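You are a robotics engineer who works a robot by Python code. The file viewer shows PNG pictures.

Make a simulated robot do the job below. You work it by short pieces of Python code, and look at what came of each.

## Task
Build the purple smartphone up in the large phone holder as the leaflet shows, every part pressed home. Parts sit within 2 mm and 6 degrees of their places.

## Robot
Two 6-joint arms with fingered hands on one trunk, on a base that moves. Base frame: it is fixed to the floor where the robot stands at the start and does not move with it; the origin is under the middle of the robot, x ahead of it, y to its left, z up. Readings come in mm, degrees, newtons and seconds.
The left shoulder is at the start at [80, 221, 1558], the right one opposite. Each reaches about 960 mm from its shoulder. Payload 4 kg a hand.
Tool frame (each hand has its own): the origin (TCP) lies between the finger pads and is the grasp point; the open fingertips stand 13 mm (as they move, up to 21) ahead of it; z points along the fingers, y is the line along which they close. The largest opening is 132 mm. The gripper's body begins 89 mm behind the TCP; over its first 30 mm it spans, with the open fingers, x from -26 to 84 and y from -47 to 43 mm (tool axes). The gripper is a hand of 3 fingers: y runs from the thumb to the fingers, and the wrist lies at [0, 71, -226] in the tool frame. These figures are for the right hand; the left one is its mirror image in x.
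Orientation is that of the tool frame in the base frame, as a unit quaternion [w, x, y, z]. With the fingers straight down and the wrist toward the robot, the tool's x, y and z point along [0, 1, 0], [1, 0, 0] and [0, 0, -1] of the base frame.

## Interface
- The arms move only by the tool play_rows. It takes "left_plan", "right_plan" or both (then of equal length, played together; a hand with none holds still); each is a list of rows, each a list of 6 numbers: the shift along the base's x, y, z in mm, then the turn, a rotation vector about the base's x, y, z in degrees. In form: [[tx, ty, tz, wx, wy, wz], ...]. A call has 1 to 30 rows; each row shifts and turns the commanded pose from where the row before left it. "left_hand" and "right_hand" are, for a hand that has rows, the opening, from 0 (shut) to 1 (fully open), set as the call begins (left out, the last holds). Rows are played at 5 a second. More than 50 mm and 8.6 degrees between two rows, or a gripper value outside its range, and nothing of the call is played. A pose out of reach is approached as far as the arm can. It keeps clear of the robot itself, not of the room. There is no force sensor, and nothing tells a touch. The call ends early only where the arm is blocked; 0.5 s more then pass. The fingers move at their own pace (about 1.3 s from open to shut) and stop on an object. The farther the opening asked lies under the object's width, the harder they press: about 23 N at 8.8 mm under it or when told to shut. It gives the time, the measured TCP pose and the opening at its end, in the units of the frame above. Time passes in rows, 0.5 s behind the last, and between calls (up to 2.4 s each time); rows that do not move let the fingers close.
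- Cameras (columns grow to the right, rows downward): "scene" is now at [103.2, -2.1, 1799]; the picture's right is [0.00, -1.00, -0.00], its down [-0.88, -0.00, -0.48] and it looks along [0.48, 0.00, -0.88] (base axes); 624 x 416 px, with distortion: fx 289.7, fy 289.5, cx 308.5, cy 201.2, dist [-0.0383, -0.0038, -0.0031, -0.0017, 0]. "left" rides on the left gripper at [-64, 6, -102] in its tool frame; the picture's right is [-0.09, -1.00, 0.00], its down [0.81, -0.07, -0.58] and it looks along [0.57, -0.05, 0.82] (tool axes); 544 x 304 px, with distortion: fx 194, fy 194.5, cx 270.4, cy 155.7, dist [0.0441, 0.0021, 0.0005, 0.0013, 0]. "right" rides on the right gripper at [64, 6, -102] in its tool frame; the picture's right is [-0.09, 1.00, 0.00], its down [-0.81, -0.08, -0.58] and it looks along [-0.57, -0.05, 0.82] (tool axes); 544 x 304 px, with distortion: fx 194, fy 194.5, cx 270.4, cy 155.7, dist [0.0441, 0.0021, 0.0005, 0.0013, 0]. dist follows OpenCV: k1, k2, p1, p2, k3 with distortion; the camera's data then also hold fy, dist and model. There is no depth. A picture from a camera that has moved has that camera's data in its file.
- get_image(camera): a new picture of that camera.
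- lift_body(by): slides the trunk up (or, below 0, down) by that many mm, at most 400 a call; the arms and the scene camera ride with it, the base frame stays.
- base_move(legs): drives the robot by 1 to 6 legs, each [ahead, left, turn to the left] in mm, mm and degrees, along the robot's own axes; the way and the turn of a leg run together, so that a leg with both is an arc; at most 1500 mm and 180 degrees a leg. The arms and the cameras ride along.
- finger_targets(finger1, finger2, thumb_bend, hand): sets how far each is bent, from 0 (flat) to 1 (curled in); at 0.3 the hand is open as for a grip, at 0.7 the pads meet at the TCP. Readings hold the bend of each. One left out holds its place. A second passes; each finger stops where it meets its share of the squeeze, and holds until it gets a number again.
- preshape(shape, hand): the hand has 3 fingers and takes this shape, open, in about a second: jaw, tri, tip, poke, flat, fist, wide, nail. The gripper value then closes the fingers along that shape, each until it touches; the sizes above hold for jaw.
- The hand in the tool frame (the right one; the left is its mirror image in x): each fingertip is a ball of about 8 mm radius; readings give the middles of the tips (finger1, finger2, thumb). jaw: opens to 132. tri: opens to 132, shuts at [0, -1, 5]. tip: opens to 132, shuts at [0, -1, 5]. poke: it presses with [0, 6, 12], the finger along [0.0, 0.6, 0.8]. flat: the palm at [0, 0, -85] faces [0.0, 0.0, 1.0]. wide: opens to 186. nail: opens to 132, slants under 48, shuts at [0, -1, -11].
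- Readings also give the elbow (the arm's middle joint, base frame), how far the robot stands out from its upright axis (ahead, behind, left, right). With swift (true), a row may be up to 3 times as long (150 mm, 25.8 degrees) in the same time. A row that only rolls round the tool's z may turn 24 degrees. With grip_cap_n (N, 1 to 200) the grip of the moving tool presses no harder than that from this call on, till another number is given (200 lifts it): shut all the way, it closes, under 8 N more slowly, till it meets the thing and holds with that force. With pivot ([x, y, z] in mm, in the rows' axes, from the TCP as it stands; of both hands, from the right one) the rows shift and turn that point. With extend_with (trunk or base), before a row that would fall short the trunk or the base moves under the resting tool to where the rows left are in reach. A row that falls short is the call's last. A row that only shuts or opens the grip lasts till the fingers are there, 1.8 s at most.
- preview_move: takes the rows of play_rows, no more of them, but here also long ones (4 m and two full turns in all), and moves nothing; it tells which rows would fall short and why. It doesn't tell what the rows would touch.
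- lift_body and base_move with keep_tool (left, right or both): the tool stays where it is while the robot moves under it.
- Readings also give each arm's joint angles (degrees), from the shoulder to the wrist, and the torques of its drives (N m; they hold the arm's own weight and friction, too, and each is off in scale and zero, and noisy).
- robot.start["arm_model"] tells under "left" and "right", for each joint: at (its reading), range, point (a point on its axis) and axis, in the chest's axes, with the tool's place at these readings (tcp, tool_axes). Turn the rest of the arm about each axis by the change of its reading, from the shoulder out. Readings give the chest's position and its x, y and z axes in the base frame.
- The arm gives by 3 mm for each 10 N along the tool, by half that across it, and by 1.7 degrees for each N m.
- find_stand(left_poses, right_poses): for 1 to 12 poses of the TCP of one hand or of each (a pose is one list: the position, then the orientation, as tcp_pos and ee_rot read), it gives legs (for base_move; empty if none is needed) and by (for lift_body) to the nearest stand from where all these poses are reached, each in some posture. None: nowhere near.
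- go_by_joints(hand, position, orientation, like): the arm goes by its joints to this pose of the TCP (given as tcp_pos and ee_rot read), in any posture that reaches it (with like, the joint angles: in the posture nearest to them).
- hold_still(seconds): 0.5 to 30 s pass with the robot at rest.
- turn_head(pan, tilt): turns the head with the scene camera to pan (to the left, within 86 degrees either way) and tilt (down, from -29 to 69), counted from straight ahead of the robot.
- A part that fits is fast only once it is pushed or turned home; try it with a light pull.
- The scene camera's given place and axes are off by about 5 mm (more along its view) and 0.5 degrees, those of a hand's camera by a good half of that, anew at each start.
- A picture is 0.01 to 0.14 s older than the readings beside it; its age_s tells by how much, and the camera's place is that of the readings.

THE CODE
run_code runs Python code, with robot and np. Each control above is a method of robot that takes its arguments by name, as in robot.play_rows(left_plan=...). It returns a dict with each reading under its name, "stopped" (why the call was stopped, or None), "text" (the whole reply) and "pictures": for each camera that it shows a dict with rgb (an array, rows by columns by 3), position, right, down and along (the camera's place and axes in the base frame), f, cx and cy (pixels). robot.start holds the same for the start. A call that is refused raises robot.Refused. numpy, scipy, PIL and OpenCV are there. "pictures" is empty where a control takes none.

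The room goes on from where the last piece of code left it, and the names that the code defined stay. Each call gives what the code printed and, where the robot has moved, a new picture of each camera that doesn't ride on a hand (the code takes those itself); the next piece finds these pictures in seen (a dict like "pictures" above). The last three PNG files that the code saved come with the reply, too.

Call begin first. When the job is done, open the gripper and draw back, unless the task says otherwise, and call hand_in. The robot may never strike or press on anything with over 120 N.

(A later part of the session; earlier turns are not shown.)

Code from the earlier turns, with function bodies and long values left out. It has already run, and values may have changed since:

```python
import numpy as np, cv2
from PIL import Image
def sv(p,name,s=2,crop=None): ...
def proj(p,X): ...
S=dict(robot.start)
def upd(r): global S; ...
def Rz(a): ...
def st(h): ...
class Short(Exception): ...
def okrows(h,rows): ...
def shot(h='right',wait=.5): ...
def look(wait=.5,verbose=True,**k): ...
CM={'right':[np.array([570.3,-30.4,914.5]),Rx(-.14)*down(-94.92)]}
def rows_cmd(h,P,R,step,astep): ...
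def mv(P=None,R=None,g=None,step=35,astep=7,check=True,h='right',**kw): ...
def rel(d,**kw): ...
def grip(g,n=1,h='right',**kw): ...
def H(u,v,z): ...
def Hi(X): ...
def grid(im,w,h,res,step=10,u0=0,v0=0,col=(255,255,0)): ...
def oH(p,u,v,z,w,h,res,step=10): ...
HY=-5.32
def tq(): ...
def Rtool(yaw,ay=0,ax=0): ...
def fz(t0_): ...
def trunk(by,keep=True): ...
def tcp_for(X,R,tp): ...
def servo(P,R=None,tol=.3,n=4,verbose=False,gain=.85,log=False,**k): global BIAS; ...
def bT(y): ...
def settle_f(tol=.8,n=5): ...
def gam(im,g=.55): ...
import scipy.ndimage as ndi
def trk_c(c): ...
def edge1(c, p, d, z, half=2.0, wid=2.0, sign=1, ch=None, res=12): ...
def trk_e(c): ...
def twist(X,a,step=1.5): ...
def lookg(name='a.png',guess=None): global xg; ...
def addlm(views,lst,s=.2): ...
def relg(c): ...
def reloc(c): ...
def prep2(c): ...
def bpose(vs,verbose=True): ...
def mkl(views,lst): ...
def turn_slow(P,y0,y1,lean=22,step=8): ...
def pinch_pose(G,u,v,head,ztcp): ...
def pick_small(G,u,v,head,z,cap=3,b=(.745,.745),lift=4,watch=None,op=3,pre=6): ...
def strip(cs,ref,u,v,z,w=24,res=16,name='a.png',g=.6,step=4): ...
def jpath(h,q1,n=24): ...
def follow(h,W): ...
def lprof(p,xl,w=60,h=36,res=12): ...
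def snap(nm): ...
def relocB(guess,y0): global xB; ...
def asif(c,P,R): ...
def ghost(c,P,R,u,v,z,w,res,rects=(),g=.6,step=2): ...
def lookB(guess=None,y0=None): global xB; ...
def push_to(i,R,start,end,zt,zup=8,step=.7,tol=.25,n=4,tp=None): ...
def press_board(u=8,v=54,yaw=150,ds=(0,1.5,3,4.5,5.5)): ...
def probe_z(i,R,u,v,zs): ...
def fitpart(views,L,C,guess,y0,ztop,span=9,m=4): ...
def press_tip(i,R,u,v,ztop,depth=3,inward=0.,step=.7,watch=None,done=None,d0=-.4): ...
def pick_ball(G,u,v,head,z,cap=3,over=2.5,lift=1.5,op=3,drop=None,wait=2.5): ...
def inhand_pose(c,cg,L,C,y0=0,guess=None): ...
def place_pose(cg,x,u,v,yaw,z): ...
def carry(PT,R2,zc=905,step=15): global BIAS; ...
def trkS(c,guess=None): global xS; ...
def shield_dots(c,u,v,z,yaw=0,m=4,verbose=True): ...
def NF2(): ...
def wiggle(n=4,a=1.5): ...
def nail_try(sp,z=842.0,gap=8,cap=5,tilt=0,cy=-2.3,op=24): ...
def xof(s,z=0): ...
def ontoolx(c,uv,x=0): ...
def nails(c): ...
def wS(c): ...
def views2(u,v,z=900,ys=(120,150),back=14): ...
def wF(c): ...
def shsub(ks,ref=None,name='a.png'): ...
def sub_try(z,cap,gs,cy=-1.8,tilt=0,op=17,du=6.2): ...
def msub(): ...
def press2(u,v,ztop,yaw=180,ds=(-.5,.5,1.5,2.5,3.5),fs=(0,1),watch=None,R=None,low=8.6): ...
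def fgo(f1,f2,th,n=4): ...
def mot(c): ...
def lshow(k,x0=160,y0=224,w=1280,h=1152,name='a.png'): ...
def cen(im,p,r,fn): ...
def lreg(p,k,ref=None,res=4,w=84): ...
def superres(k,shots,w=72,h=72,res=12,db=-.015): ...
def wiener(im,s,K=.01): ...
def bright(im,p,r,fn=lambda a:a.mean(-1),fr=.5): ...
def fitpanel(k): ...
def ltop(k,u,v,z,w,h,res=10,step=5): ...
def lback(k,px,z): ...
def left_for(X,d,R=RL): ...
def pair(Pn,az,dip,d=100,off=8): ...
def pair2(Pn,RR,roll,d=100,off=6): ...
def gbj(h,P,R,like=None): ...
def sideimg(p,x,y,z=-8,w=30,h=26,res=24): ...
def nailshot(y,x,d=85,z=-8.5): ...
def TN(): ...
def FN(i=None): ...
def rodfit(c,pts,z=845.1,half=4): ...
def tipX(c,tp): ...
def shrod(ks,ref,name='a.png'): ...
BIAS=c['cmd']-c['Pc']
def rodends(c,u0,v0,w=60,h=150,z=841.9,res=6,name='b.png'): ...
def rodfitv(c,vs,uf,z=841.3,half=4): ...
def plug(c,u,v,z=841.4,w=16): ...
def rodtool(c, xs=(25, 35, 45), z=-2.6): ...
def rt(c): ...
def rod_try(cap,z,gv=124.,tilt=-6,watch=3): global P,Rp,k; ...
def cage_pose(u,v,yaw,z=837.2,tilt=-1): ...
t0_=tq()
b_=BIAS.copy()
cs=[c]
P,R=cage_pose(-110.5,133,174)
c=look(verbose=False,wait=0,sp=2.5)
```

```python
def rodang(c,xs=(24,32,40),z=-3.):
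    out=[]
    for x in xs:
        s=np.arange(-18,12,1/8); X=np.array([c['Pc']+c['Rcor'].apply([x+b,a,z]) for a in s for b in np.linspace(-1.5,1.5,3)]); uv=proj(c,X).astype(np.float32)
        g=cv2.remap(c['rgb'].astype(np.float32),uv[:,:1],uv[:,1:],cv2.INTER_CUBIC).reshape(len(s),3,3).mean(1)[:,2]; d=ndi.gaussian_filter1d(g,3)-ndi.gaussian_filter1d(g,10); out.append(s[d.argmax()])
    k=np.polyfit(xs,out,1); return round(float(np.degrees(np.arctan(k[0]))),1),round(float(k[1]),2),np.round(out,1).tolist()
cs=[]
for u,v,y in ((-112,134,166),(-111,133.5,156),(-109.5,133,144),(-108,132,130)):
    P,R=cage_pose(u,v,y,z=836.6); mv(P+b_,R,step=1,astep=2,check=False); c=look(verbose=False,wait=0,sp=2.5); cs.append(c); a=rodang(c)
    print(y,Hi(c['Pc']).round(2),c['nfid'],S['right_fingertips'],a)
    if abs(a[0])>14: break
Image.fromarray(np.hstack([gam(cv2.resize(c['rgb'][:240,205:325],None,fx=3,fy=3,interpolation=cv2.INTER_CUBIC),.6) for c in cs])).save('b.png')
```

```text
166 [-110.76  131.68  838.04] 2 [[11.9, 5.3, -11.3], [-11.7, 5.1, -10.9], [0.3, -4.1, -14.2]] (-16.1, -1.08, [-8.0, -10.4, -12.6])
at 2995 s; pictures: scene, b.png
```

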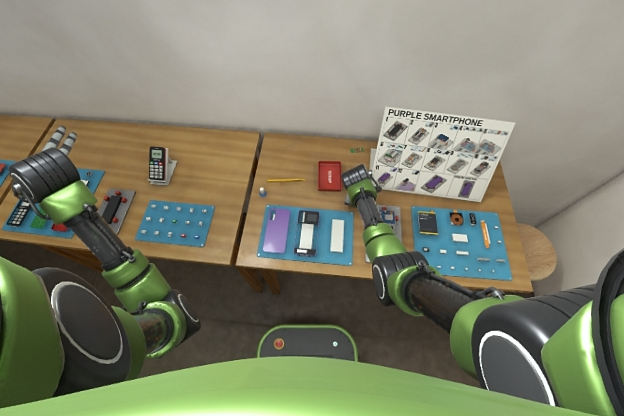

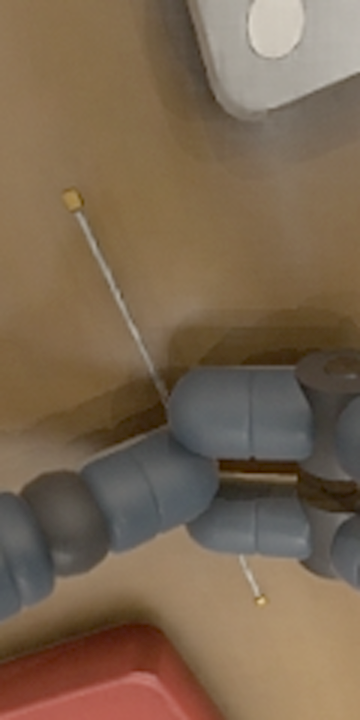

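```python
P,R=cage_pose(-110,132.5,182.3,z=839.5,tilt=2); mv(P+b_+[0,0,0],R,step=1.5,astep=3,check=False); c=look(verbose=False,wait=0,sp=2.5); t0_=tq(); print(Hi(c['Pc']).round(2),S['right_fingertips'],rodang(c))
for z in (838,837,836,835,834.2):
    P[2]=z; mv(P+b_,R,step=1,check=False); c=look(verbose=False,wait=0,sp=2.5); F=fz(t0_); print(z,Hi(c['Pc']).round(2),Hi(c['tcp']).round(1),round(F,1),S['right_fingertips'],rodang(c))
    if F>6: break
zc_=z; cs=[c]
for u,v,y in ((-111,133.5,174),(-112,134,166)):
    P,R=cage_pose(u,v,y,z=zc_,tilt=2); mv(P+b_,R,step=1,astep=1.5,check=False); c=look(verbose=False,wait=0,sp=2.5); cs.append(c); a=rodang(c)
    print(y,Hi(c['Pc']).round(2),c['nfid'],S['right_fingertips'],a)
Image.fromarray(np.hstack([gam(cv2.resize(c['rgb'][:240,205:325],None,fx=3,fy=3,interpolation=cv2.INTER_CUBIC),.6) for c in cs])).save('b.png')
```

```text
[-108.94  130.12  839.6 ] [[11.9, 5.3, -11.3], [-11.7, 5.1, -10.9], [-0.1, -5.6, -12.4]] (-0.0, -1.67, [-1.6, -1.8, -1.6])
838 [-109.23  130.35  838.56] [-109.   130.   838.6] -0.5 [[11.9, 5.3, -11.3], [-11.7, 5.1, -10.9], [-0.1, -5.6, -12.4]] (-0.0, -1.67, [-1.6, -1.8, -1.6])
837 [-109.36  130.66  838.02] [-108.9  130.4  838.2] -0.3 [[11.9, 5.3, -11.3], [-11.7, 5.1, -10.9], [-0.1, -4.6, -12.7]] (0.4, -1.71, [-1.5, -1.5, -1.4])
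836 [-109.31  130.88  837.74] [-108.9  130.4  838.1] 1.6 [[11.9, 5.3, -11.3], [-11.7, 5.1, -10.9], [-0.1, -4.6, -12.7]] (0.4, -1.67, [-1.5, -1.4, -1.4])
835 [-109.28  130.77  837.61] [-109.8  130.5  837.7] 3.8 [[11.9, 5.3, -11.3], [-11.7, 5.1, -10.9], [0.7, -4.4, -14.3]] (0.4, -1.67, [-1.5, -1.4, -1.4])
834.2 [-109.32  130.8   837.25] [-109.8  130.6  837.6] 4.4 [[11.9, 5.3, -11.3], [-11.7, 5.1, -10.9], [0.7, -4.4, -14.3]] (0.4, -1.54, [-1.4, -1.2, -1.2])
174 [-109.61  131.26  836.54] 2 [[11.9, 5.3, -11.3], [-11.7, 5.1, -10.9], [0.7, -4.4, -14.3]] (-7.6, -0.79, [-4.0, -5.0, -6.1])
166 [-111.67  132.36  836.85] 2 [[11.9, 5.3, -11.3], [-12.3, 5.3, -11.8], [0.7, -4.4, -14.3]] (-14.5, -1.58, [-7.8, -9.9, -11.9])
at 3003 s; pictures: scene, b.png
```

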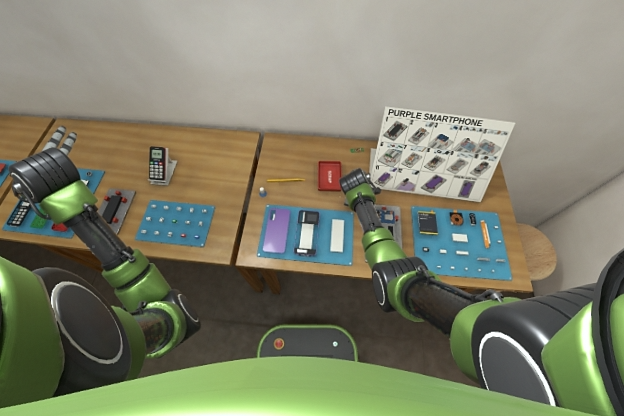

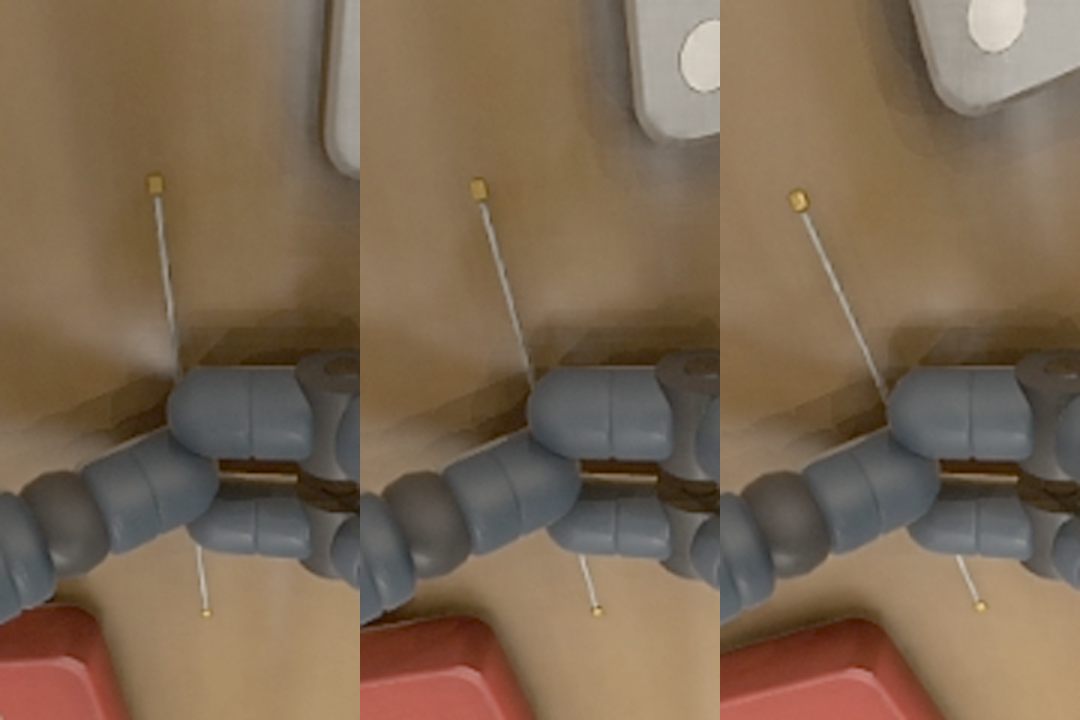

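```python
cs=[]
for u,v,y in ((-112,134,158),(-111.5,134,148),(-110.5,133.5,136),(-109,133,122)):
    P,R=cage_pose(u,v,y,z=zc_+.4,tilt=2); mv(P+b_,R,step=1,astep=2,check=False); c=look(verbose=False,wait=0,sp=2.5); cs.append(c); a=rodang(c,xs=(22,28,34))
    print(y,Hi(c['Pc']).round(2),c['nfid'],S['right_fingertips'],a)
    if abs(a[0])>21: break
Image.fromarray(np.hstack([gam(cv2.resize(c['rgb'][:240,205:325],None,fx=3,fy=3,interpolation=cv2.INTER_CUBIC),.6) for c in cs])).save('b.png')
```

```text
158 [-111.33  132.19  837.23] 2 [[11.9, 5.3, -11.3], [-12.3, 5.3, -11.8], [0.7, -4.4, -14.3]] (-21.1, -2.79, [-11.2, -13.6, -15.9])
at 3004 s; pictures: scene, b.png
```

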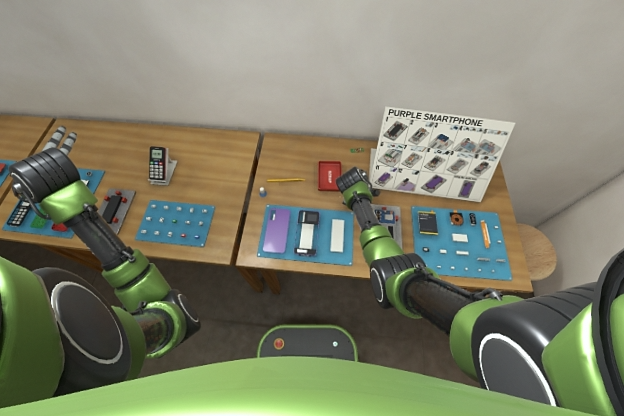

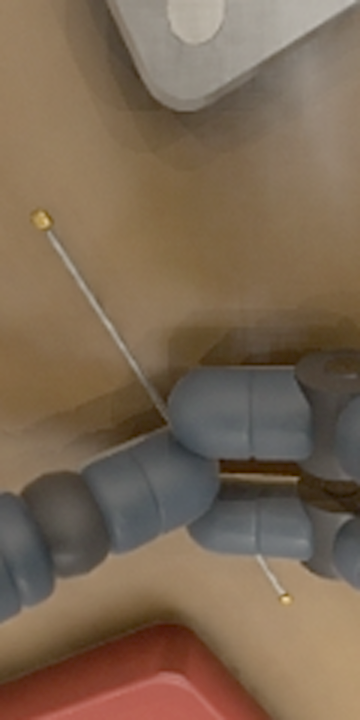

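```python
cs=[]
def rodang2(c,a0,y0=-3,z=-3.):
    out=[]; xs=np.array((22,28,34,40))*np.cos(np.radians(a0))
    for x in xs:
        s=np.arange(-9,9,1/8)+y0+x*np.tan(np.radians(a0)); X=np.array([c['Pc']+c['Rcor'].apply([x+b,a+b*np.tan(np.radians(a0)),z]) for a in s for b in np.linspace(-1.5,1.5,3)]); uv=proj(c,X).astype(np.float32)
        g=cv2.remap(c['rgb'].astype(np.float32),uv[:,:1],uv[:,1:],cv2.INTER_CUBIC).reshape(len(s),3,3).mean(1)[:,2]; d=ndi.gaussian_filter1d(g,3)-ndi.gaussian_filter1d(g,10); out.append(s[d.argmax()])
    k=np.polyfit(xs,out,1); return round(float(np.degrees(np.arctan(k[0]))),1),round(float(k[1]),2),np.round(out,1).tolist()
a=(-21,-2.8)
for u,v,y in ((-112,134,152),(-112,134,146),(-111.5,134,138),(-111,133.5,130)):
    P,R=cage_pose(u,v,y,z=zc_+.2,tilt=2); mv(P+b_,R,step=1,astep=2,check=False); c=look(verbose=False,wait=0,sp=2.5); cs.append(c); a=rodang2(c,a[0]-2,a[1])
    print(y,Hi(c['Pc']).round(2),c['nfid'],S['right_fingertips'],a)
    if abs(a[0])>38: break
Image.fromarray(np.hstack([gam(cv2.resize(c['rgb'][:240,185:325],None,fx=2.5,fy=2.5,interpolation=cv2.INTER_CUBIC),.6) for c in cs])).save('b.png')
```

```text
152 [-111.57  132.08  837.21] 2 [[11.9, 5.3, -11.3], [-12.3, 5.3, -11.8], [0.7, -4.4, -14.3]] (-28.3, -2.13, [-13.0, -16.0, -19.0, -21.9])
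146 [-110.94  132.26  837.78] 1 [[11.9, 5.3, -11.3], [-12.3, 5.3, -11.8], [0.7, -4.4, -14.3]] (-34.5, -2.13, [-15.2, -18.8, -22.3, -25.9])
138 [-111.02  132.24  837.66] 1 [[11.9, 5.3, -11.3], [-12.3, 5.3, -11.8], [0.7, -4.4, -14.3]] (-41.8, -2.91, [-18.7, -22.9, -27.5, -31.5])
at 3007 s; pictures: scene, b.png
```

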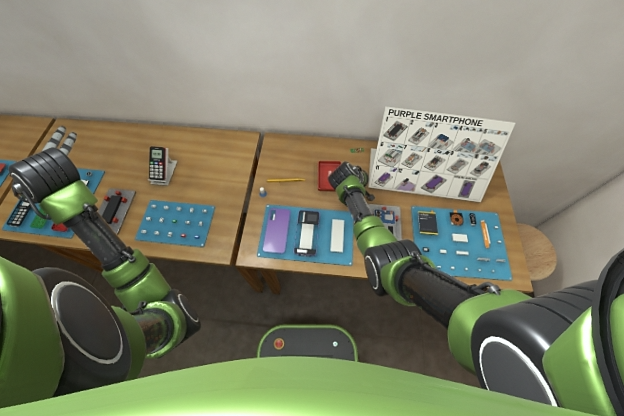

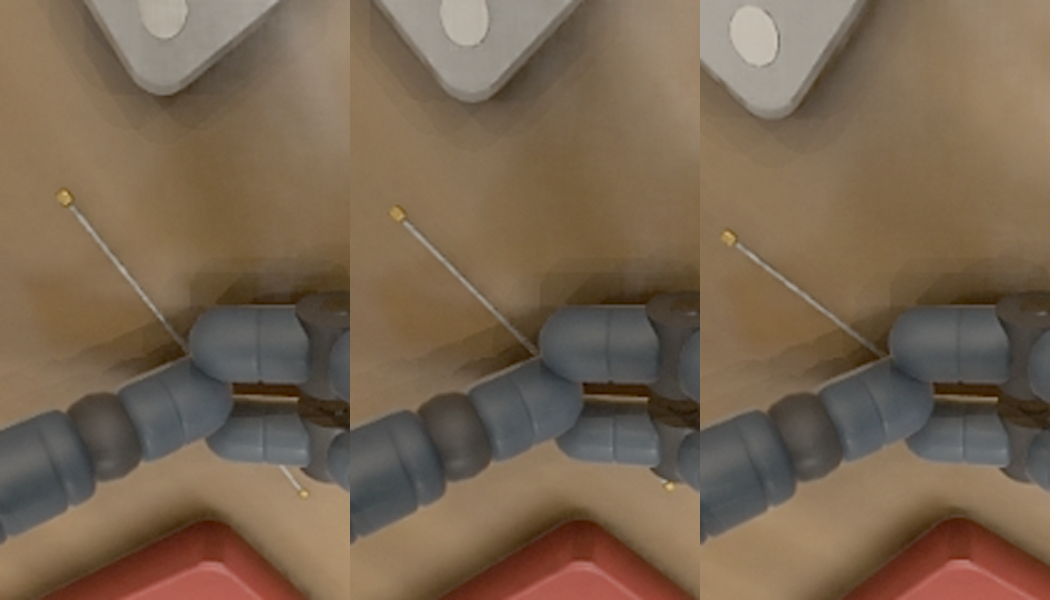

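```python
rel([0,0,4],step=1,check=False); rel([0,0,20],step=5); grip(36/132,6,grip_cap_n=200); mv(H(-95,112,875),Rtool(HY+150),step=10); c=look(); print(S['right_fingertips'])
pr,_=plug(c,-61.5,131,w=20); pl,_=plug(c,-157.3,131,w=20); print(pr,pl)
sv(c,'a.png',2); Image.fromarray(grid(gam(oH(c,-120,130,841.2,200,160,5,0),.7),200,160,5,10,-120,130)).save('b.png')
```

```text
loc {'lTR': 0.1} {'frisL': (4, -0.07), 'frisR': (7, -0.04), 'frisT': (4, -0.01), 'plateT': (3, 0.01)} d [-0.73 -1.12 -0.3  -0.05  0.04 -0.07] sig [0.11 0.3  0.36 0.13 0.14 0.1 ]
[[11.8, 26.8, -10.4], [-11.9, 26.2, -10.8], [-0.4, -27.4, -12.7]]
[-63.55 133.95] [-159.75  131.65]
at 3014 s; pictures: scene, a.png, b.png
```

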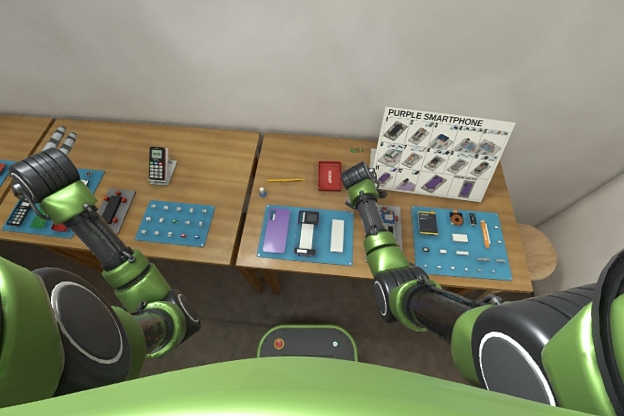

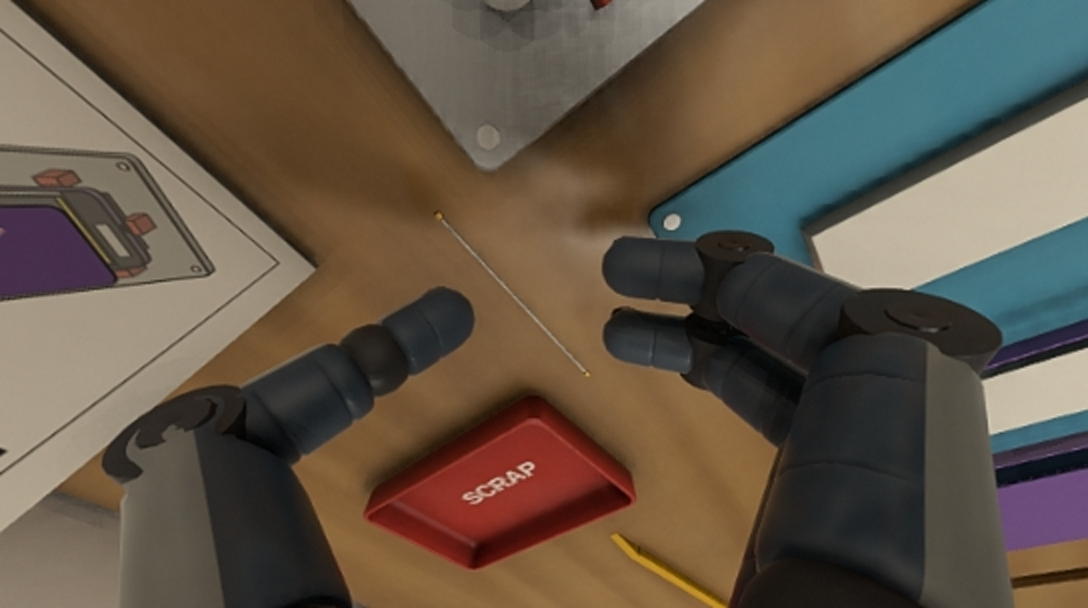

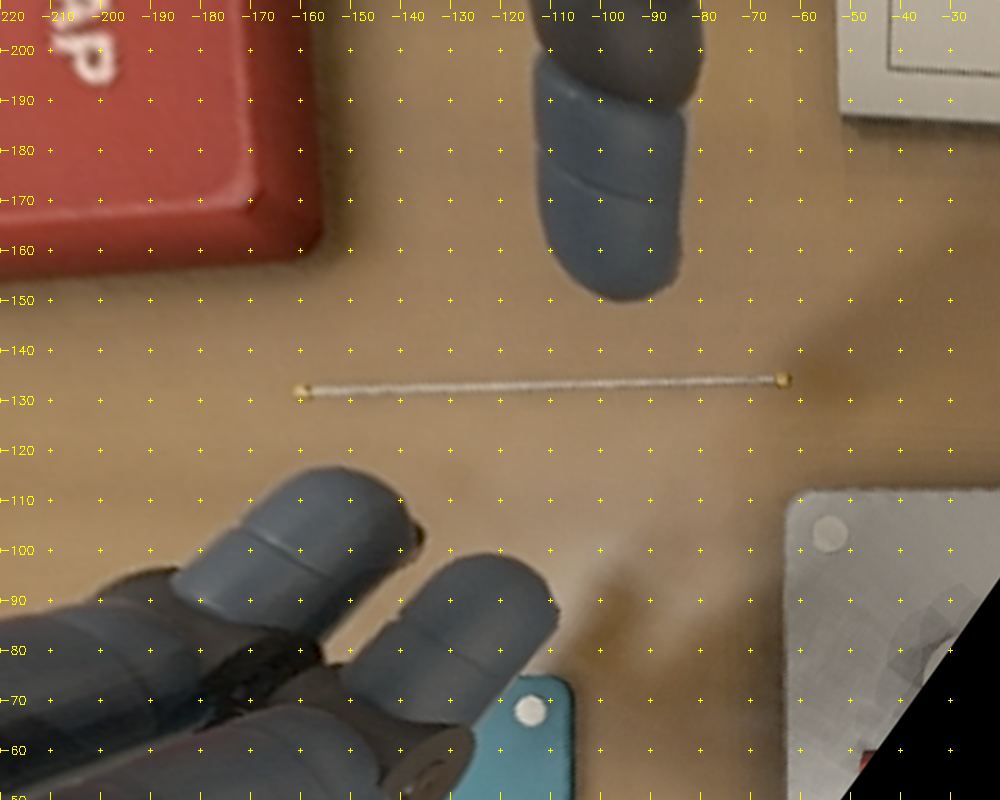

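```python
Rt=Rtool(HY+160,0,-10); tp=TN()
def arc(c0,r,a): return np.array(c0)+r*np.array([np.cos(np.radians(a)),np.sin(np.radians(a))])
P=tcp_for(H(*arc(pl,82,5.5),840.3),Rt,tp)
mv(P+BIAS+[0,0,15],Rt,step=8); servo(P+[0,0,15],Rt,n=1); mv(P+BIAS+[0,0,3],Rt,step=3,check=False); c=look(verbose=False); t0_=tq(); b_=BIAS.copy(); print(tipX(c,tp).round(2),c['nfid'])
for dz in (1.5,.5,-.3,-1):
    mv(P+b_+[0,0,dz],Rt,step=1,check=False); c=look(verbose=False,wait=0,sp=2.5); F=fz(t0_); print(dz,tipX(c,tp).round(2),c['nfid'],round(F,1),S['right_fingertips'][2])
    if F>2.5: break
dz_=dz; cs=[c]
for a in (-2,-8):
    mv(tcp_for(H(*arc(pl,82,a),840.3+dz_),Rt,tp)+b_,Rt,step=1.5,check=False); c=look(verbose=False,wait=0,sp=2.5); cs.append(c); print(a,tipX(c,tp).round(2),S['right_fingertips'][2])
Image.fromarray(np.vstack([grid(gam(oH(c,-110,120,841.2,130,70,5,0),.7),130,70,5,10,-110,120) for c in cs])).save('b.png')
```

```text
servo [-86.95, 114.22, 859.8] [160.01, 4.25, 9.26] err [ 0.16  0.32 -0.28] n 2 bias [-0.3  0.4  1. ]
[-76.03 139.06 843.04] 2
1.5 [-75.88 139.06 841.33] 2 0.3 [-0.4, -27.4, -12.7]
0.5 [-75.94 138.96 840.64] 2 -0.5 [-0.4, -27.4, -12.7]
-0.3 [-76.04 139.08 840.26] 2 -0.9 [-0.4, -27.4, -12.7]
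-1 [-76.19 139.15 839.85] 2 -0.3 [-0.4, -27.4, -12.7]
-2 [-76.13 128.59 840.34] [-0.4, -27.4, -12.7]
-8 [-77.27 120.04 839.86] [-0.4, -27.4, -12.7]
at 3024 s; pictures: scene, b.png
```

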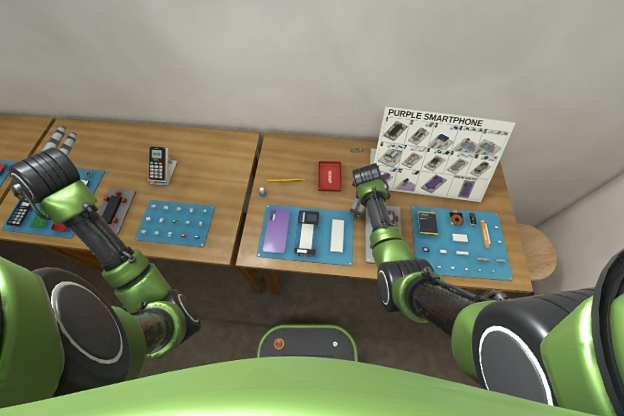

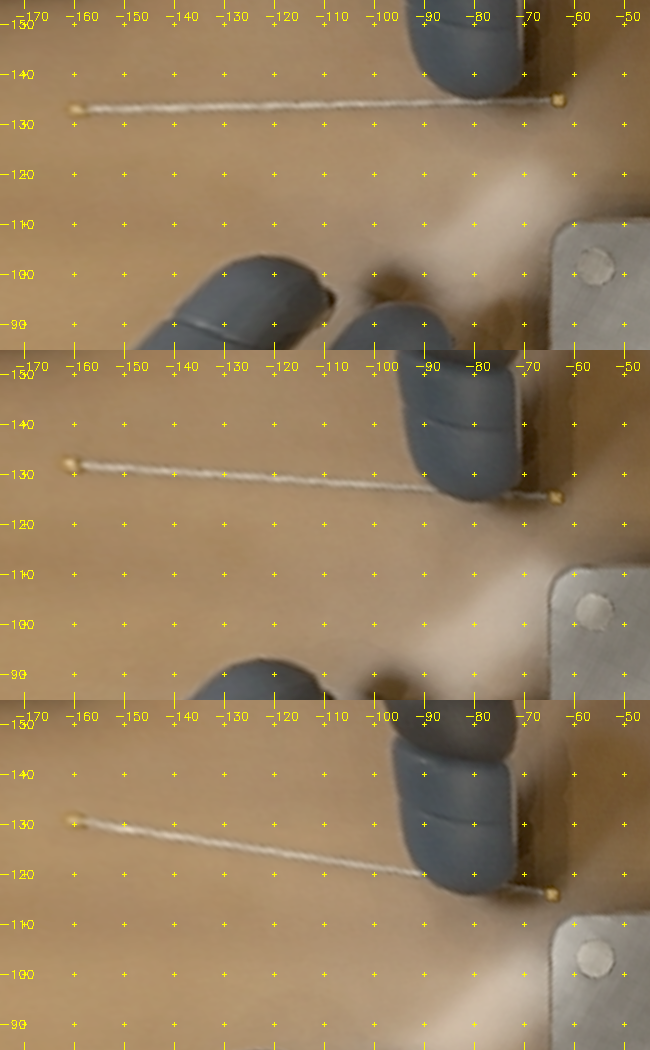

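```python
cs=[]
for a in (-15,-22,-29,-35):
    mv(tcp_for(H(*arc(pl,81,a),840.3+dz_),Rt,tp)+b_,Rt,step=2,check=False); c=look(verbose=False,wait=0,sp=2.5); print(a,tipX(c,tp).round(2),c['nfid'],S['right_fingertips'][2])
cs.append(c)
rel(Rt.apply([0,-3,0])*[1,1,0],step=2,check=False); rel([0,0,30],step=6); c=look(verbose=False); cs.append(c)
Image.fromarray(np.hstack([grid(gam(oH(c,-115,115,841.2,130,120,5,0),.7),130,120,5,10,-115,115) for c in cs])).save('b.png')
```

```text
-15 [-80.01 110.07 839.33] 3 [-0.4, -27.4, -12.7]
-22 [-83.32 100.95 839.1 ] 5 [-0.4, -27.4, -12.7]
-29 [-87.38  92.32 839.08] 6 [-0.4, -27.4, -12.7]
-35 [-91.59  84.96 839.15] 5 [-0.4, -27.4, -12.7]
at 3033 s; pictures: scene, b.png
```

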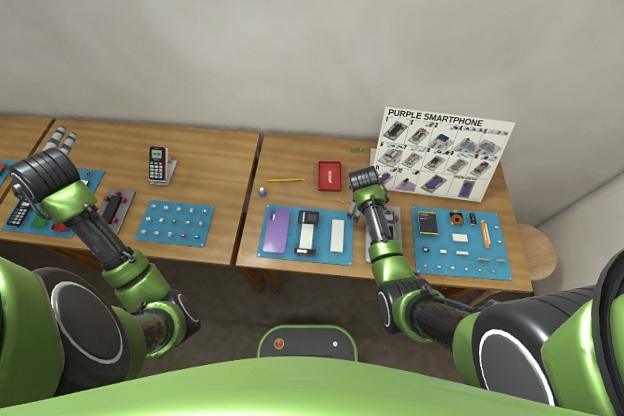

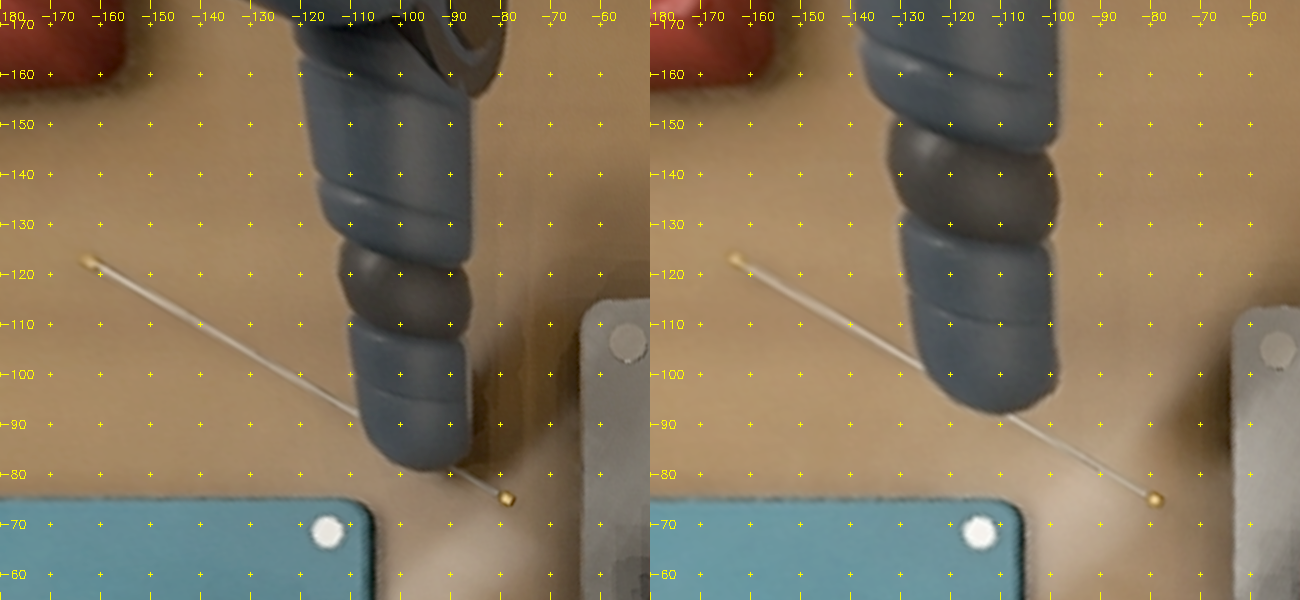

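```python
pr=np.array([-79,75.]); tp=np.array([-12,26.2-3,-.5])
def poseB(a,z): 
    R=Rtool(HY+a-12,0,7); return tcp_for(H(*arc(pr,84,a),z),R,tp),R
P,R=poseB(154.5,840.); mv(P+BIAS+[0,0,28],R,step=12); mv(P+BIAS+[0,0,10],R,step=6); servo(P+[0,0,10],R,n=1); mv(P+BIAS+[0,0,3],R,step=3,check=False); c=look(verbose=False); t0_=tq(); b_=BIAS.copy(); T0=np.array(S['right_fingertips'])
for dz in (1.5,.5,-.3,-1,-1.7,-2.4):
    mv(P+b_+[0,0,dz],R,step=1,check=False); c=look(verbose=False,wait=0,sp=2.5); F=fz(t0_); print(dz,tipX(c,tp).round(2),c['nfid'],round(F,1),S['right_fingertips'][:2])
    if F>2.5 or np.abs(np.array(S['right_fingertips'])-T0).max()>0: break
dz_=dz+.4; cs=[c]
for a in (147,141):
    P,R=poseB(a,840+dz_); mv(P+b_,R,step=1.5,check=False); c=look(verbose=False,wait=0,sp=2.5); cs.append(c); print(a,tipX(c,tp).round(2),S['right_fingertips'][:2])
Image.fromarray(np.hstack([grid(gam(oH(c,-120,115,841.2,110,110,4,0),.7),110,110,4,10,-120,115) for c in cs])).save('b.png')
```

```text
servo [-130.91, 122.41, 851.82] [142.39, -4.66, -5.03] err [-0.2   0.35  0.51] n 3 bias [-0.6  1.6  1.1]
1.5 [-154.58  111.11  842.16] 3 -0.3 [[11.8, 26.8, -10.4], [-11.9, 26.2, -10.8]]
0.5 [-154.41  110.99  841.51] 3 -0.5 [[11.8, 26.8, -10.4], [-11.9, 26.2, -10.8]]
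-0.3 [-154.99  111.15  840.46] 3 -0.4 [[11.8, 26.8, -10.4], [-11.9, 26.2, -10.8]]
-1 [-154.46  111.14  839.25] 3 -1.3 [[11.8, 26.8, -10.4], [-11.9, 26.2, -10.8]]
-1.7 [-154.5   111.26  839.03] 3 -0.3 [[11.8, 26.8, -10.4], [-11.9, 26.2, -10.8]]
-2.4 [-154.39  111.15  838.53] 3 -0.1 [[11.8, 26.8, -10.4], [-11.9, 26.2, -10.8]]
147 [-149.34  119.65  838.5 ] [[11.8, 26.8, -10.4], [-11.9, 26.2, -10.8]]
141 [-144.41  127.67  839.08] [[11.8, 26.8, -10.4], [-11.9, 26.2, -10.8]]
at 3046 s; pictures: scene, b.png
```

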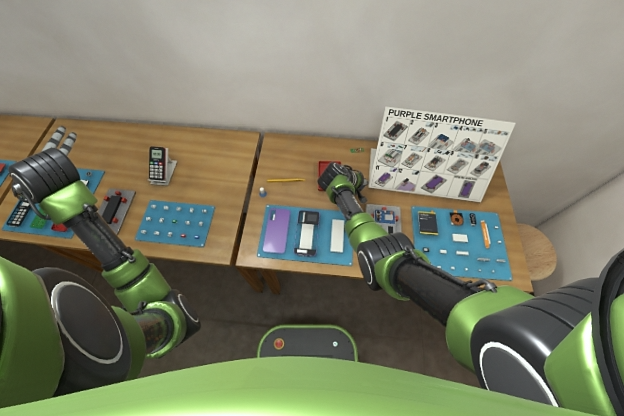

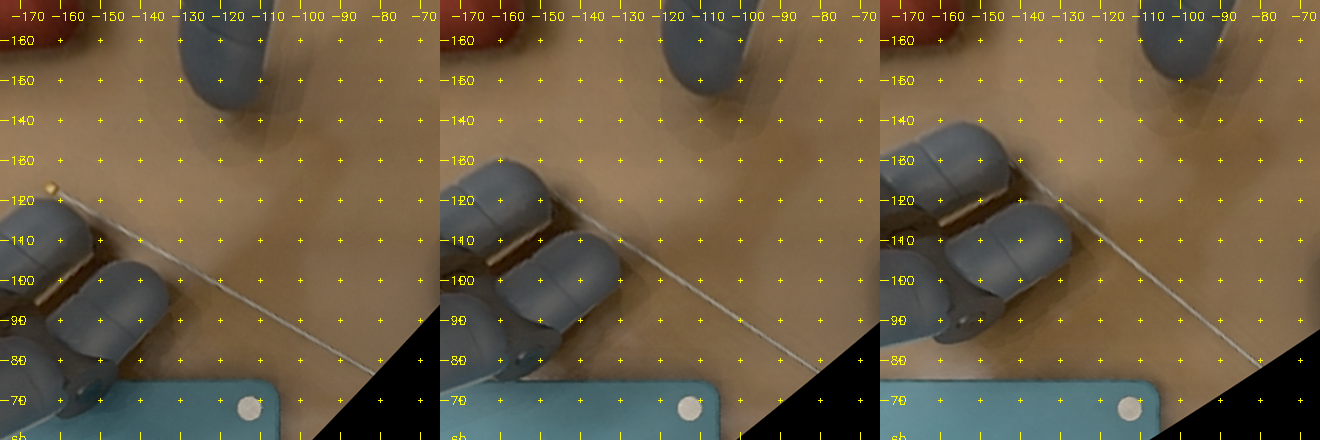

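```python
cs=[]
for a in (133,124,115,106,98,93):
    P,R=poseB(a,840+dz_); mv(P+b_,R,step=2.5,astep=2); c=look(verbose=False,wait=0,sp=2.5); print(a,tipX(c,tp).round(2),c['nfid'],S['right_fingertips'][:2])
    if a in (115,93): cs.append(c)
rel(R.apply([0,3,0])*[1,1,0],step=2,check=False); rel([0,0,35],step=6); mv(H(-75,90,890),Rtool(HY+90),step=12); c=look(verbose=False); cs.append(c); st('right')
Image.fromarray(np.hstack([grid(gam(oH(c,-100,125,840.6,90,130,5,0),.7),90,130,5,10,-100,125) for c in cs])).save('b.png')
```

```text
133 [-136.17  135.52  838.13] 2 [[11.8, 26.8, -10.4], [-11.9, 26.2, -10.8]]
124 [-125.81  144.79  838.16] 1 [[11.8, 26.8, -10.4], [-11.9, 26.2, -10.8]]
Traceback (most recent call last):
  File "code353", line 3, in <module>
    P,R=poseB(a,840+dz_); mv(P+b_,R,step=2.5,astep=2); c=look(verbose=False,wait=0,sp=2.5); print(a,tipX(c,tp).round(2),c['nfid'],S['right_fingertips'][:2])
                          ~~^^^^^^^^^^^^^^^^^^^^^^^^^
  File "code28", line 28, in mv
    if not ok: raise Short(t)
               ^^^^^^^^^^^^^^
Short: right hand would fall short: row 2 (row 2: the arm is stretched; short by 3.0 mm and 2.0 degrees; the last pose is in reach with the trunk moved by -100.0 mm; with extend_with the robot looks for a place from which the rows are in reach)
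right fingertips at the last pose, as now bent (base frame): [[756.0, 66.0, 849.0], [779.0, 69.0, 849.0], [774.0, 15.0, 856.0]]
at 3049 s; pictures: scene
```

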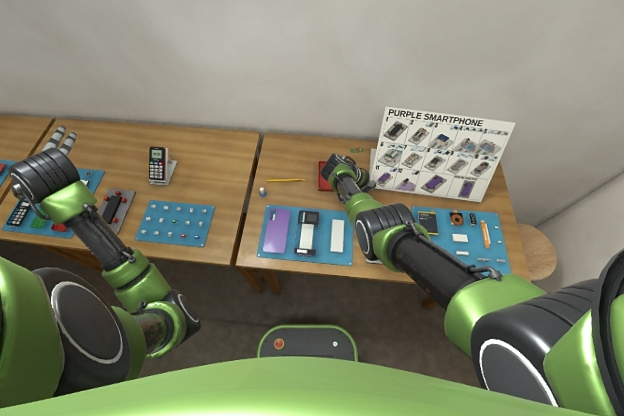

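```python
rel(CM['right'][1].apply([0,3,0])*[1,1,0],step=2,check=False); rel([0,0,30],step=6,check=False); trunk(-70)
P,R=poseB(128,840+dz_); mv(P+BIAS+[0,0,25],R,step=8); c=servo(P+[0,0,25],R,n=1); 
Image.fromarray(grid(gam(oH(c,-105,115,840.6,100,120,5,0),.7),100,120,5,10,-105,115)).save('b.png'); st('right')
print(okrows('right',rows_cmd('right',*poseB(93,838),30,8))[1][:200])
```

```text
trunk 1526.7 -> 1460.1 read-cmd [ 0.5 -0.3 -0.9]
servo [-104.49, 140.75, 864.9] [115.88, -6.57, -2.46] err [-0.2   0.23  0.43] n 1 bias [-0.6  1.6  1.1]
right t 3056.3 [769.6  55.  865.8] rv [ -6.8   4.9 110.3] gap 35.6 J [-15.0, 24.7, 0.0, 63.0, -47.0, -84.3, -91.9] chestz 1460.1
every row is in reach
right fingertips at the last pose, as now bent (base frame): [[763.0, 41.0, 848.0], [786.0, 35.0, 848.0], [762.0, -13.0, 855.0]]
at 3056 s; pictures: scene, b.png
```

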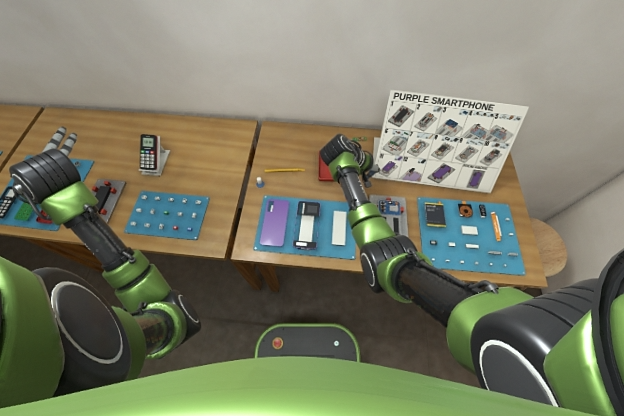

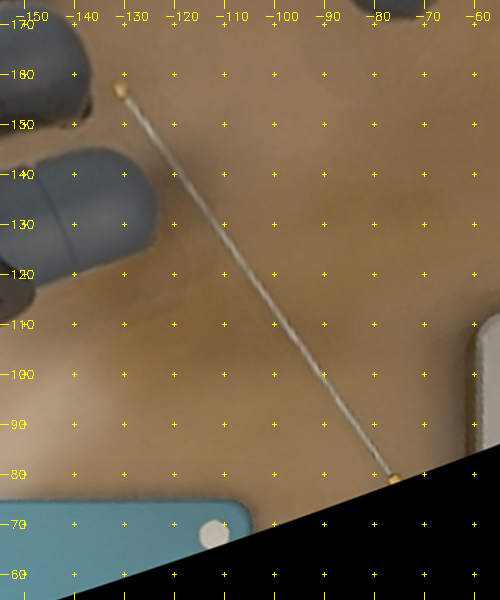

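```python
pr=np.array([-76,78.8]); P,R=poseB(129,840+dz_); mv(P+b_+[0,0,4],R,step=5,check=False); mv(P+b_+[0,0,1],R,step=1.5,check=False); c=look(verbose=False,wait=0,sp=2.5); print(tipX(c,tp).round(2),Hi(c['tcp']),Hi(P),S['right_fingertips'][:2])
mv(P+b_,R,step=1.5,check=False); cs=[]
for a in (120,112,104,97,92):
    P,R=poseB(a,840+dz_); mv(P+b_,R,step=2.5,astep=2); c=look(verbose=False,wait=0,sp=2.5); print(a,tipX(c,tp).round(2),c['nfid'],S['right_fingertips'][:2])
    if a in (112,92): cs.append(c)
rel(R.apply([0,3,0])*[1,1,0],step=2,check=False); rel([0,0,35],step=6); mv(H(-70,100,890),Rtool(HY+90),step=12); c=look(verbose=False); cs.append(c); st('right')
Image.fromarray(np.hstack([grid(gam(oH(c,-95,125,840.6,80,130,5,0),.7),80,130,5,10,-95,125) for c in cs])).save('b.png')
```

```text
[-128.76  143.51  840.52] [-102.23031647  142.4479202   841.7       ] [-102.84346342  143.86991758  840.33109569] [[11.8, 26.8, -10.4], [-11.9, 26.2, -10.8]]
120 [-117.39  151.1   838.9 ] 1 [[11.8, 26.8, -10.4], [-11.9, 26.2, -10.8]]
112 [-107.66  156.44  838.88] 1 [[11.8, 26.8, -10.4], [-11.9, 26.2, -10.8]]
104 [-96.96 159.76 839.41] 2 [[11.8, 26.8, -10.4], [-11.9, 26.2, -10.8]]
97 [-87.42 162.14 839.52] 2 [[11.8, 26.8, -10.4], [-11.9, 26.2, -10.8]]
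92 [-79.41 162.12 839.34] 4 [[11.8, 26.8, -10.4], [-11.9, 26.2, -10.8]]
right t 3070.5 [725.9  23.5 889.5] rv [ 0.   0.  84.5] gap 35.7 J [-9.3, 21.5, 0.0, 74.0, -39.6, -103.7, -82.0] chestz 1456.2
at 3071 s; pictures: scene, b.png
```

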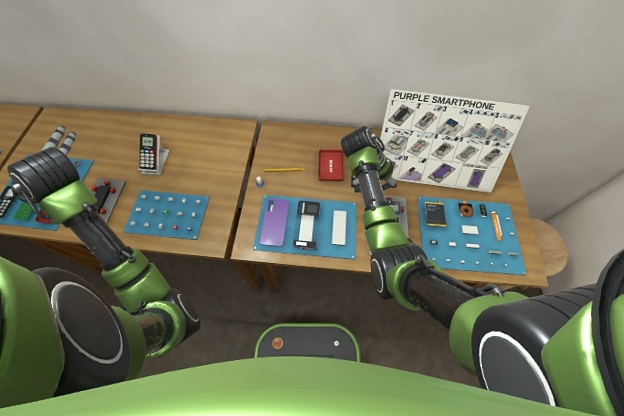

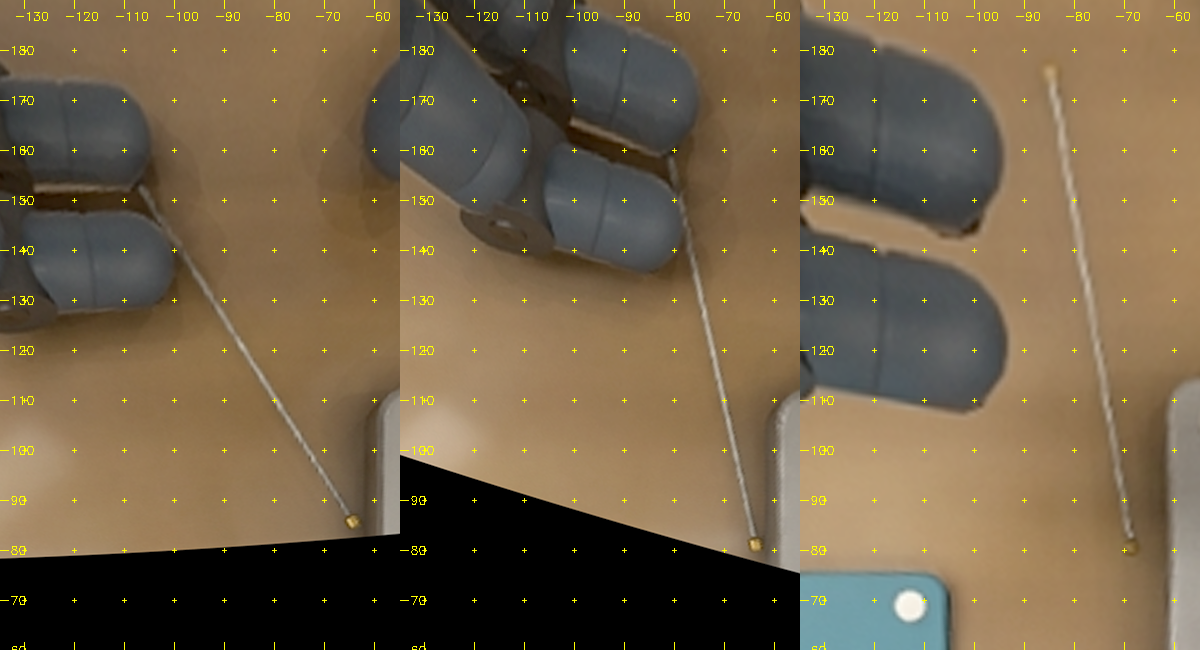

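```python
def fgo(f1,f2,th,n=4):
    for i in range(n):
        upd(robot.finger_targets(hand='right',finger1=f1,finger2=f2,thumb_bend=th)); settle_f(); b=np.array(S['right_bend']); t=np.array([f1,f2,th])
        if (np.abs(b-t)<np.where(t<.05,.08,.035)).all(): break
    else: raise Short('fingers did not get there %s'%b)
    print('fingers',S['right_bend'],S['right_fingertips'])
mv(H(-40,100,905),Rtool(HY+95),step=12); trunk(65); grip(80/132,4); upd(robot.preshape(shape='jaw',hand='right')); fgo(.38,.38,0.)
T=np.array(S['right_fingertips']); tpd=np.array([0,T[:2,1].mean(),5.7])
Rd=Rtool(HY+99.7,0,-1); P=tcp_for(H(-76.5,126,849.5),Rd,tpd); mv(P+BIAS+[0,0,25],Rd,step=10); c=servo(P+[0,0,25],Rd,n=1); st('right')
k,n=rodfitv(c,np.arange(85,170,5),lambda v:-68.7-.171*(v-80.3),z=840.8); print(k,n); pa,_=plug(c,-68.7,80.3); pb,_=plug(c,-85,175.7); print(pa,pb)
Image.fromarray(grid(gam(oH(c,-85,125,840.8,80,130,5,0),.7),80,130,5,10,-85,125)).save('b.png')
```

```text
trunk 1456.2 -> 1520.1 read-cmd [-0.4 -1.1 -0.1]
fingers [0.38, 0.38, 0.02] [[11.2, 60.5, 5.7], [-12.2, 61.3, 4.6], [0.0, -103.8, -14.8]]
servo [-16.57, 136.45, 879.64] [99.51, 1.01, -0.25] err [-0.19 -0.17 -0.5 ] n 6 bias [-0.1  1.8  0.8]
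right t 3080.7 [757.2 -32.1 879.8] rv [ 0.7 -0.9 94.2] gap 151.6 J [-2.7, 26.0, 0.0, 54.8, -39.5, -81.8, -85.1] chestz 1520.1
[ -0.16603137 -56.07242113] 15
[-68.85  80.25] [-85.05 174.75]
at 3081 s; pictures: scene, b.png
```

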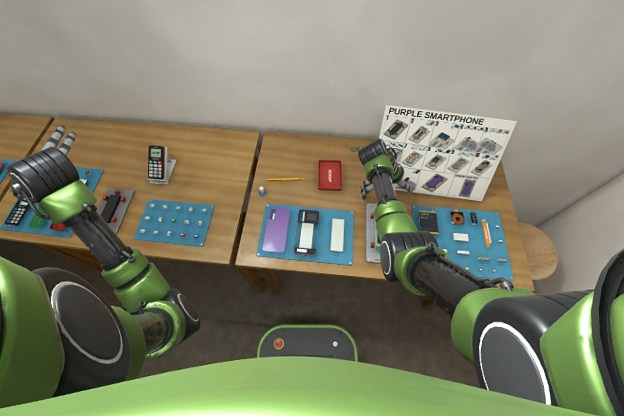

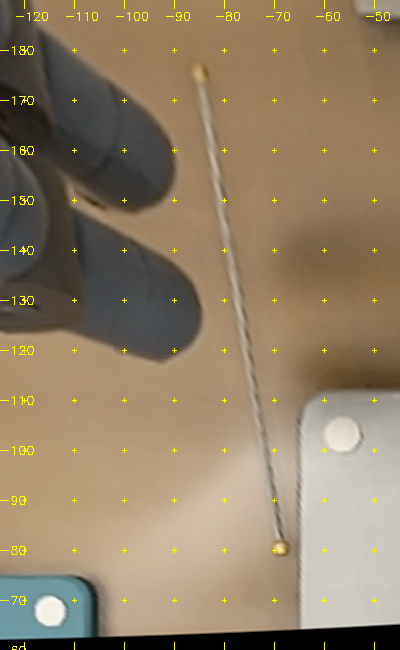

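```python
def seat(u,v,yaw,z=847.9):
    global Rd,b_
    Rd=Rtool(HY+yaw,0,-1); P=tcp_for(H(u,v,z),Rd,tpd)
    mv(P+BIAS+[0,0,8],Rd,step=6); servo(P+[0,0,8],Rd,n=1); mv(P+BIAS+[0,0,3.5],Rd,step=2,check=False); c=servo(P+[0,0,3.5],Rd,n=1,tol=.2); b_=.5*(CM['right'][0]-c['Pc'])+.5*BIAS
    mv(P+b_-[0,0,.3],step=1.3,check=False); c=look(verbose=False,wait=0,sp=2.5); print('seat',tipX(c,tpd).round(2),S['right_fingertips'][:2]); return c
def stroke(du,dv,dyaw,z=847.9,c=None):
    X=CM['right'][0]+CM['right'][1].apply(tpd); Rn=Rz(dyaw)*CM['right'][1]
    dz=0 if c is None or c['nfid']<5 else float(np.clip((z-tipX(c,tpd)[2])*.5,-.4,.4))
    mv(X+(H(du,dv,dz)-H(0,0,0))-Rn.apply(tpd),Rn,step=2.5); return look(verbose=False,wait=0,sp=2.5)
c=seat(np.polyval(k,126),126,99.4); cs=[c]
for i in range(6):
    c=stroke(-.3,-12,-1.4,c=c); cs.append(c)
    a,sa=plug(c,pa[0],pa[1]-9,w=18); print(tipX(c,tpd).round(2),c['nfid'],S['right_fingertips'][:2],a,sa)
    ok=pa[1]-a[1]>7; pa=a
    if not ok: break
Image.fromarray(np.hstack([grid(gam(oH(k_,-80,90,840.8,44,200,4,0),.7),44,200,4,10,-80,90) for k_ in cs])).save('b.png')
```

```text
servo [-16.95, 135.45, 860.41] [99.0, 0.99, 0.35] err [ 0.5  -0.18  0.12] n 6 bias [0.3 1.5 0.3]
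servo [-16.63, 136.2, 855.53] [99.54, 0.88, 0.01] err [-0.22  0.21  0.5 ] n 5 bias [0.1 1.5 1.1]
seat [-77.08 126.21 848.36] [[11.2, 60.5, 5.7], [-12.2, 61.3, 4.6]]
[-77.53 114.36 848.95] 8 [[11.2, 60.5, 5.7], [-12.2, 61.3, 4.6]] [-68.5  78.1] 61.9
at 3088 s; pictures: scene, b.png
```

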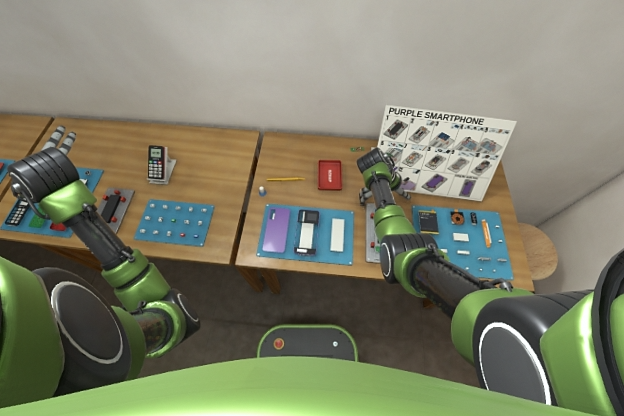

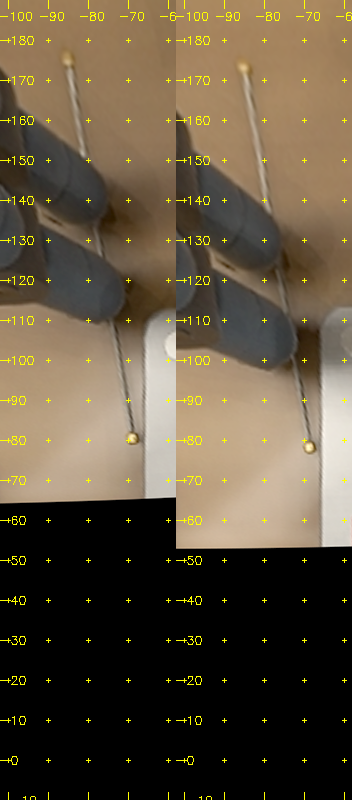

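```python
def reline(c,pa,k,z=840.8):
    vs=np.arange(pa[1]+5,pa[1]+90,5); return rodfitv(c,vs,lambda v:pa[0]+k[0]*(v-pa[1]),z=z)
rel([0,0,12],step=3,check=False); c=look(verbose=False); k,n=reline(c,pa,k); print(k,n)
ZD=847.0
c=seat(np.polyval(k,pa[1]+46),pa[1]+46,90-np.degrees(np.arctan(k[0])),z=ZD); cs=[c]
for i in range(6):
    c=stroke(.5,-12,-1.2,z=ZD+.3,c=c); cs.append(c)
    a,sa=plug(c,pa[0],pa[1]-8,w=20); print(tipX(c,tpd).round(2),c['nfid'],S['right_fingertips'][:2],a,sa)
    ok=pa[1]-a[1]>7; pa=a
    if not ok: break
Image.fromarray(np.hstack([grid(gam(oH(k_,-80,90,840.8,44,200,4,0),.7),44,200,4,10,-80,90) for k_ in cs])).save('b.png')
```

```text
[ -0.16843333 -55.84584739] 16
servo [-16.45, 134.33, 859.17] [99.37, 1.17, 0.1] err [-0.08  0.16  0.47] n 6 bias [-0.   1.6  0.6]
servo [-16.92, 133.5, 854.6] [99.36, 1.11, 0.07] err [ 0.69 -0.39  0.54] n 5 bias [0.3 1.4 0.8]
seat [-76.52 124.47 847.67] [[11.2, 60.5, 5.7], [-12.2, 61.3, 4.6]]
[-76.37 113.52 848.39] 7 [[11.7, 58.2, 6.1], [-11.7, 58.8, 5.3]] [-64.25  80.05] 22.2
at 3098 s; pictures: scene, b.png
```

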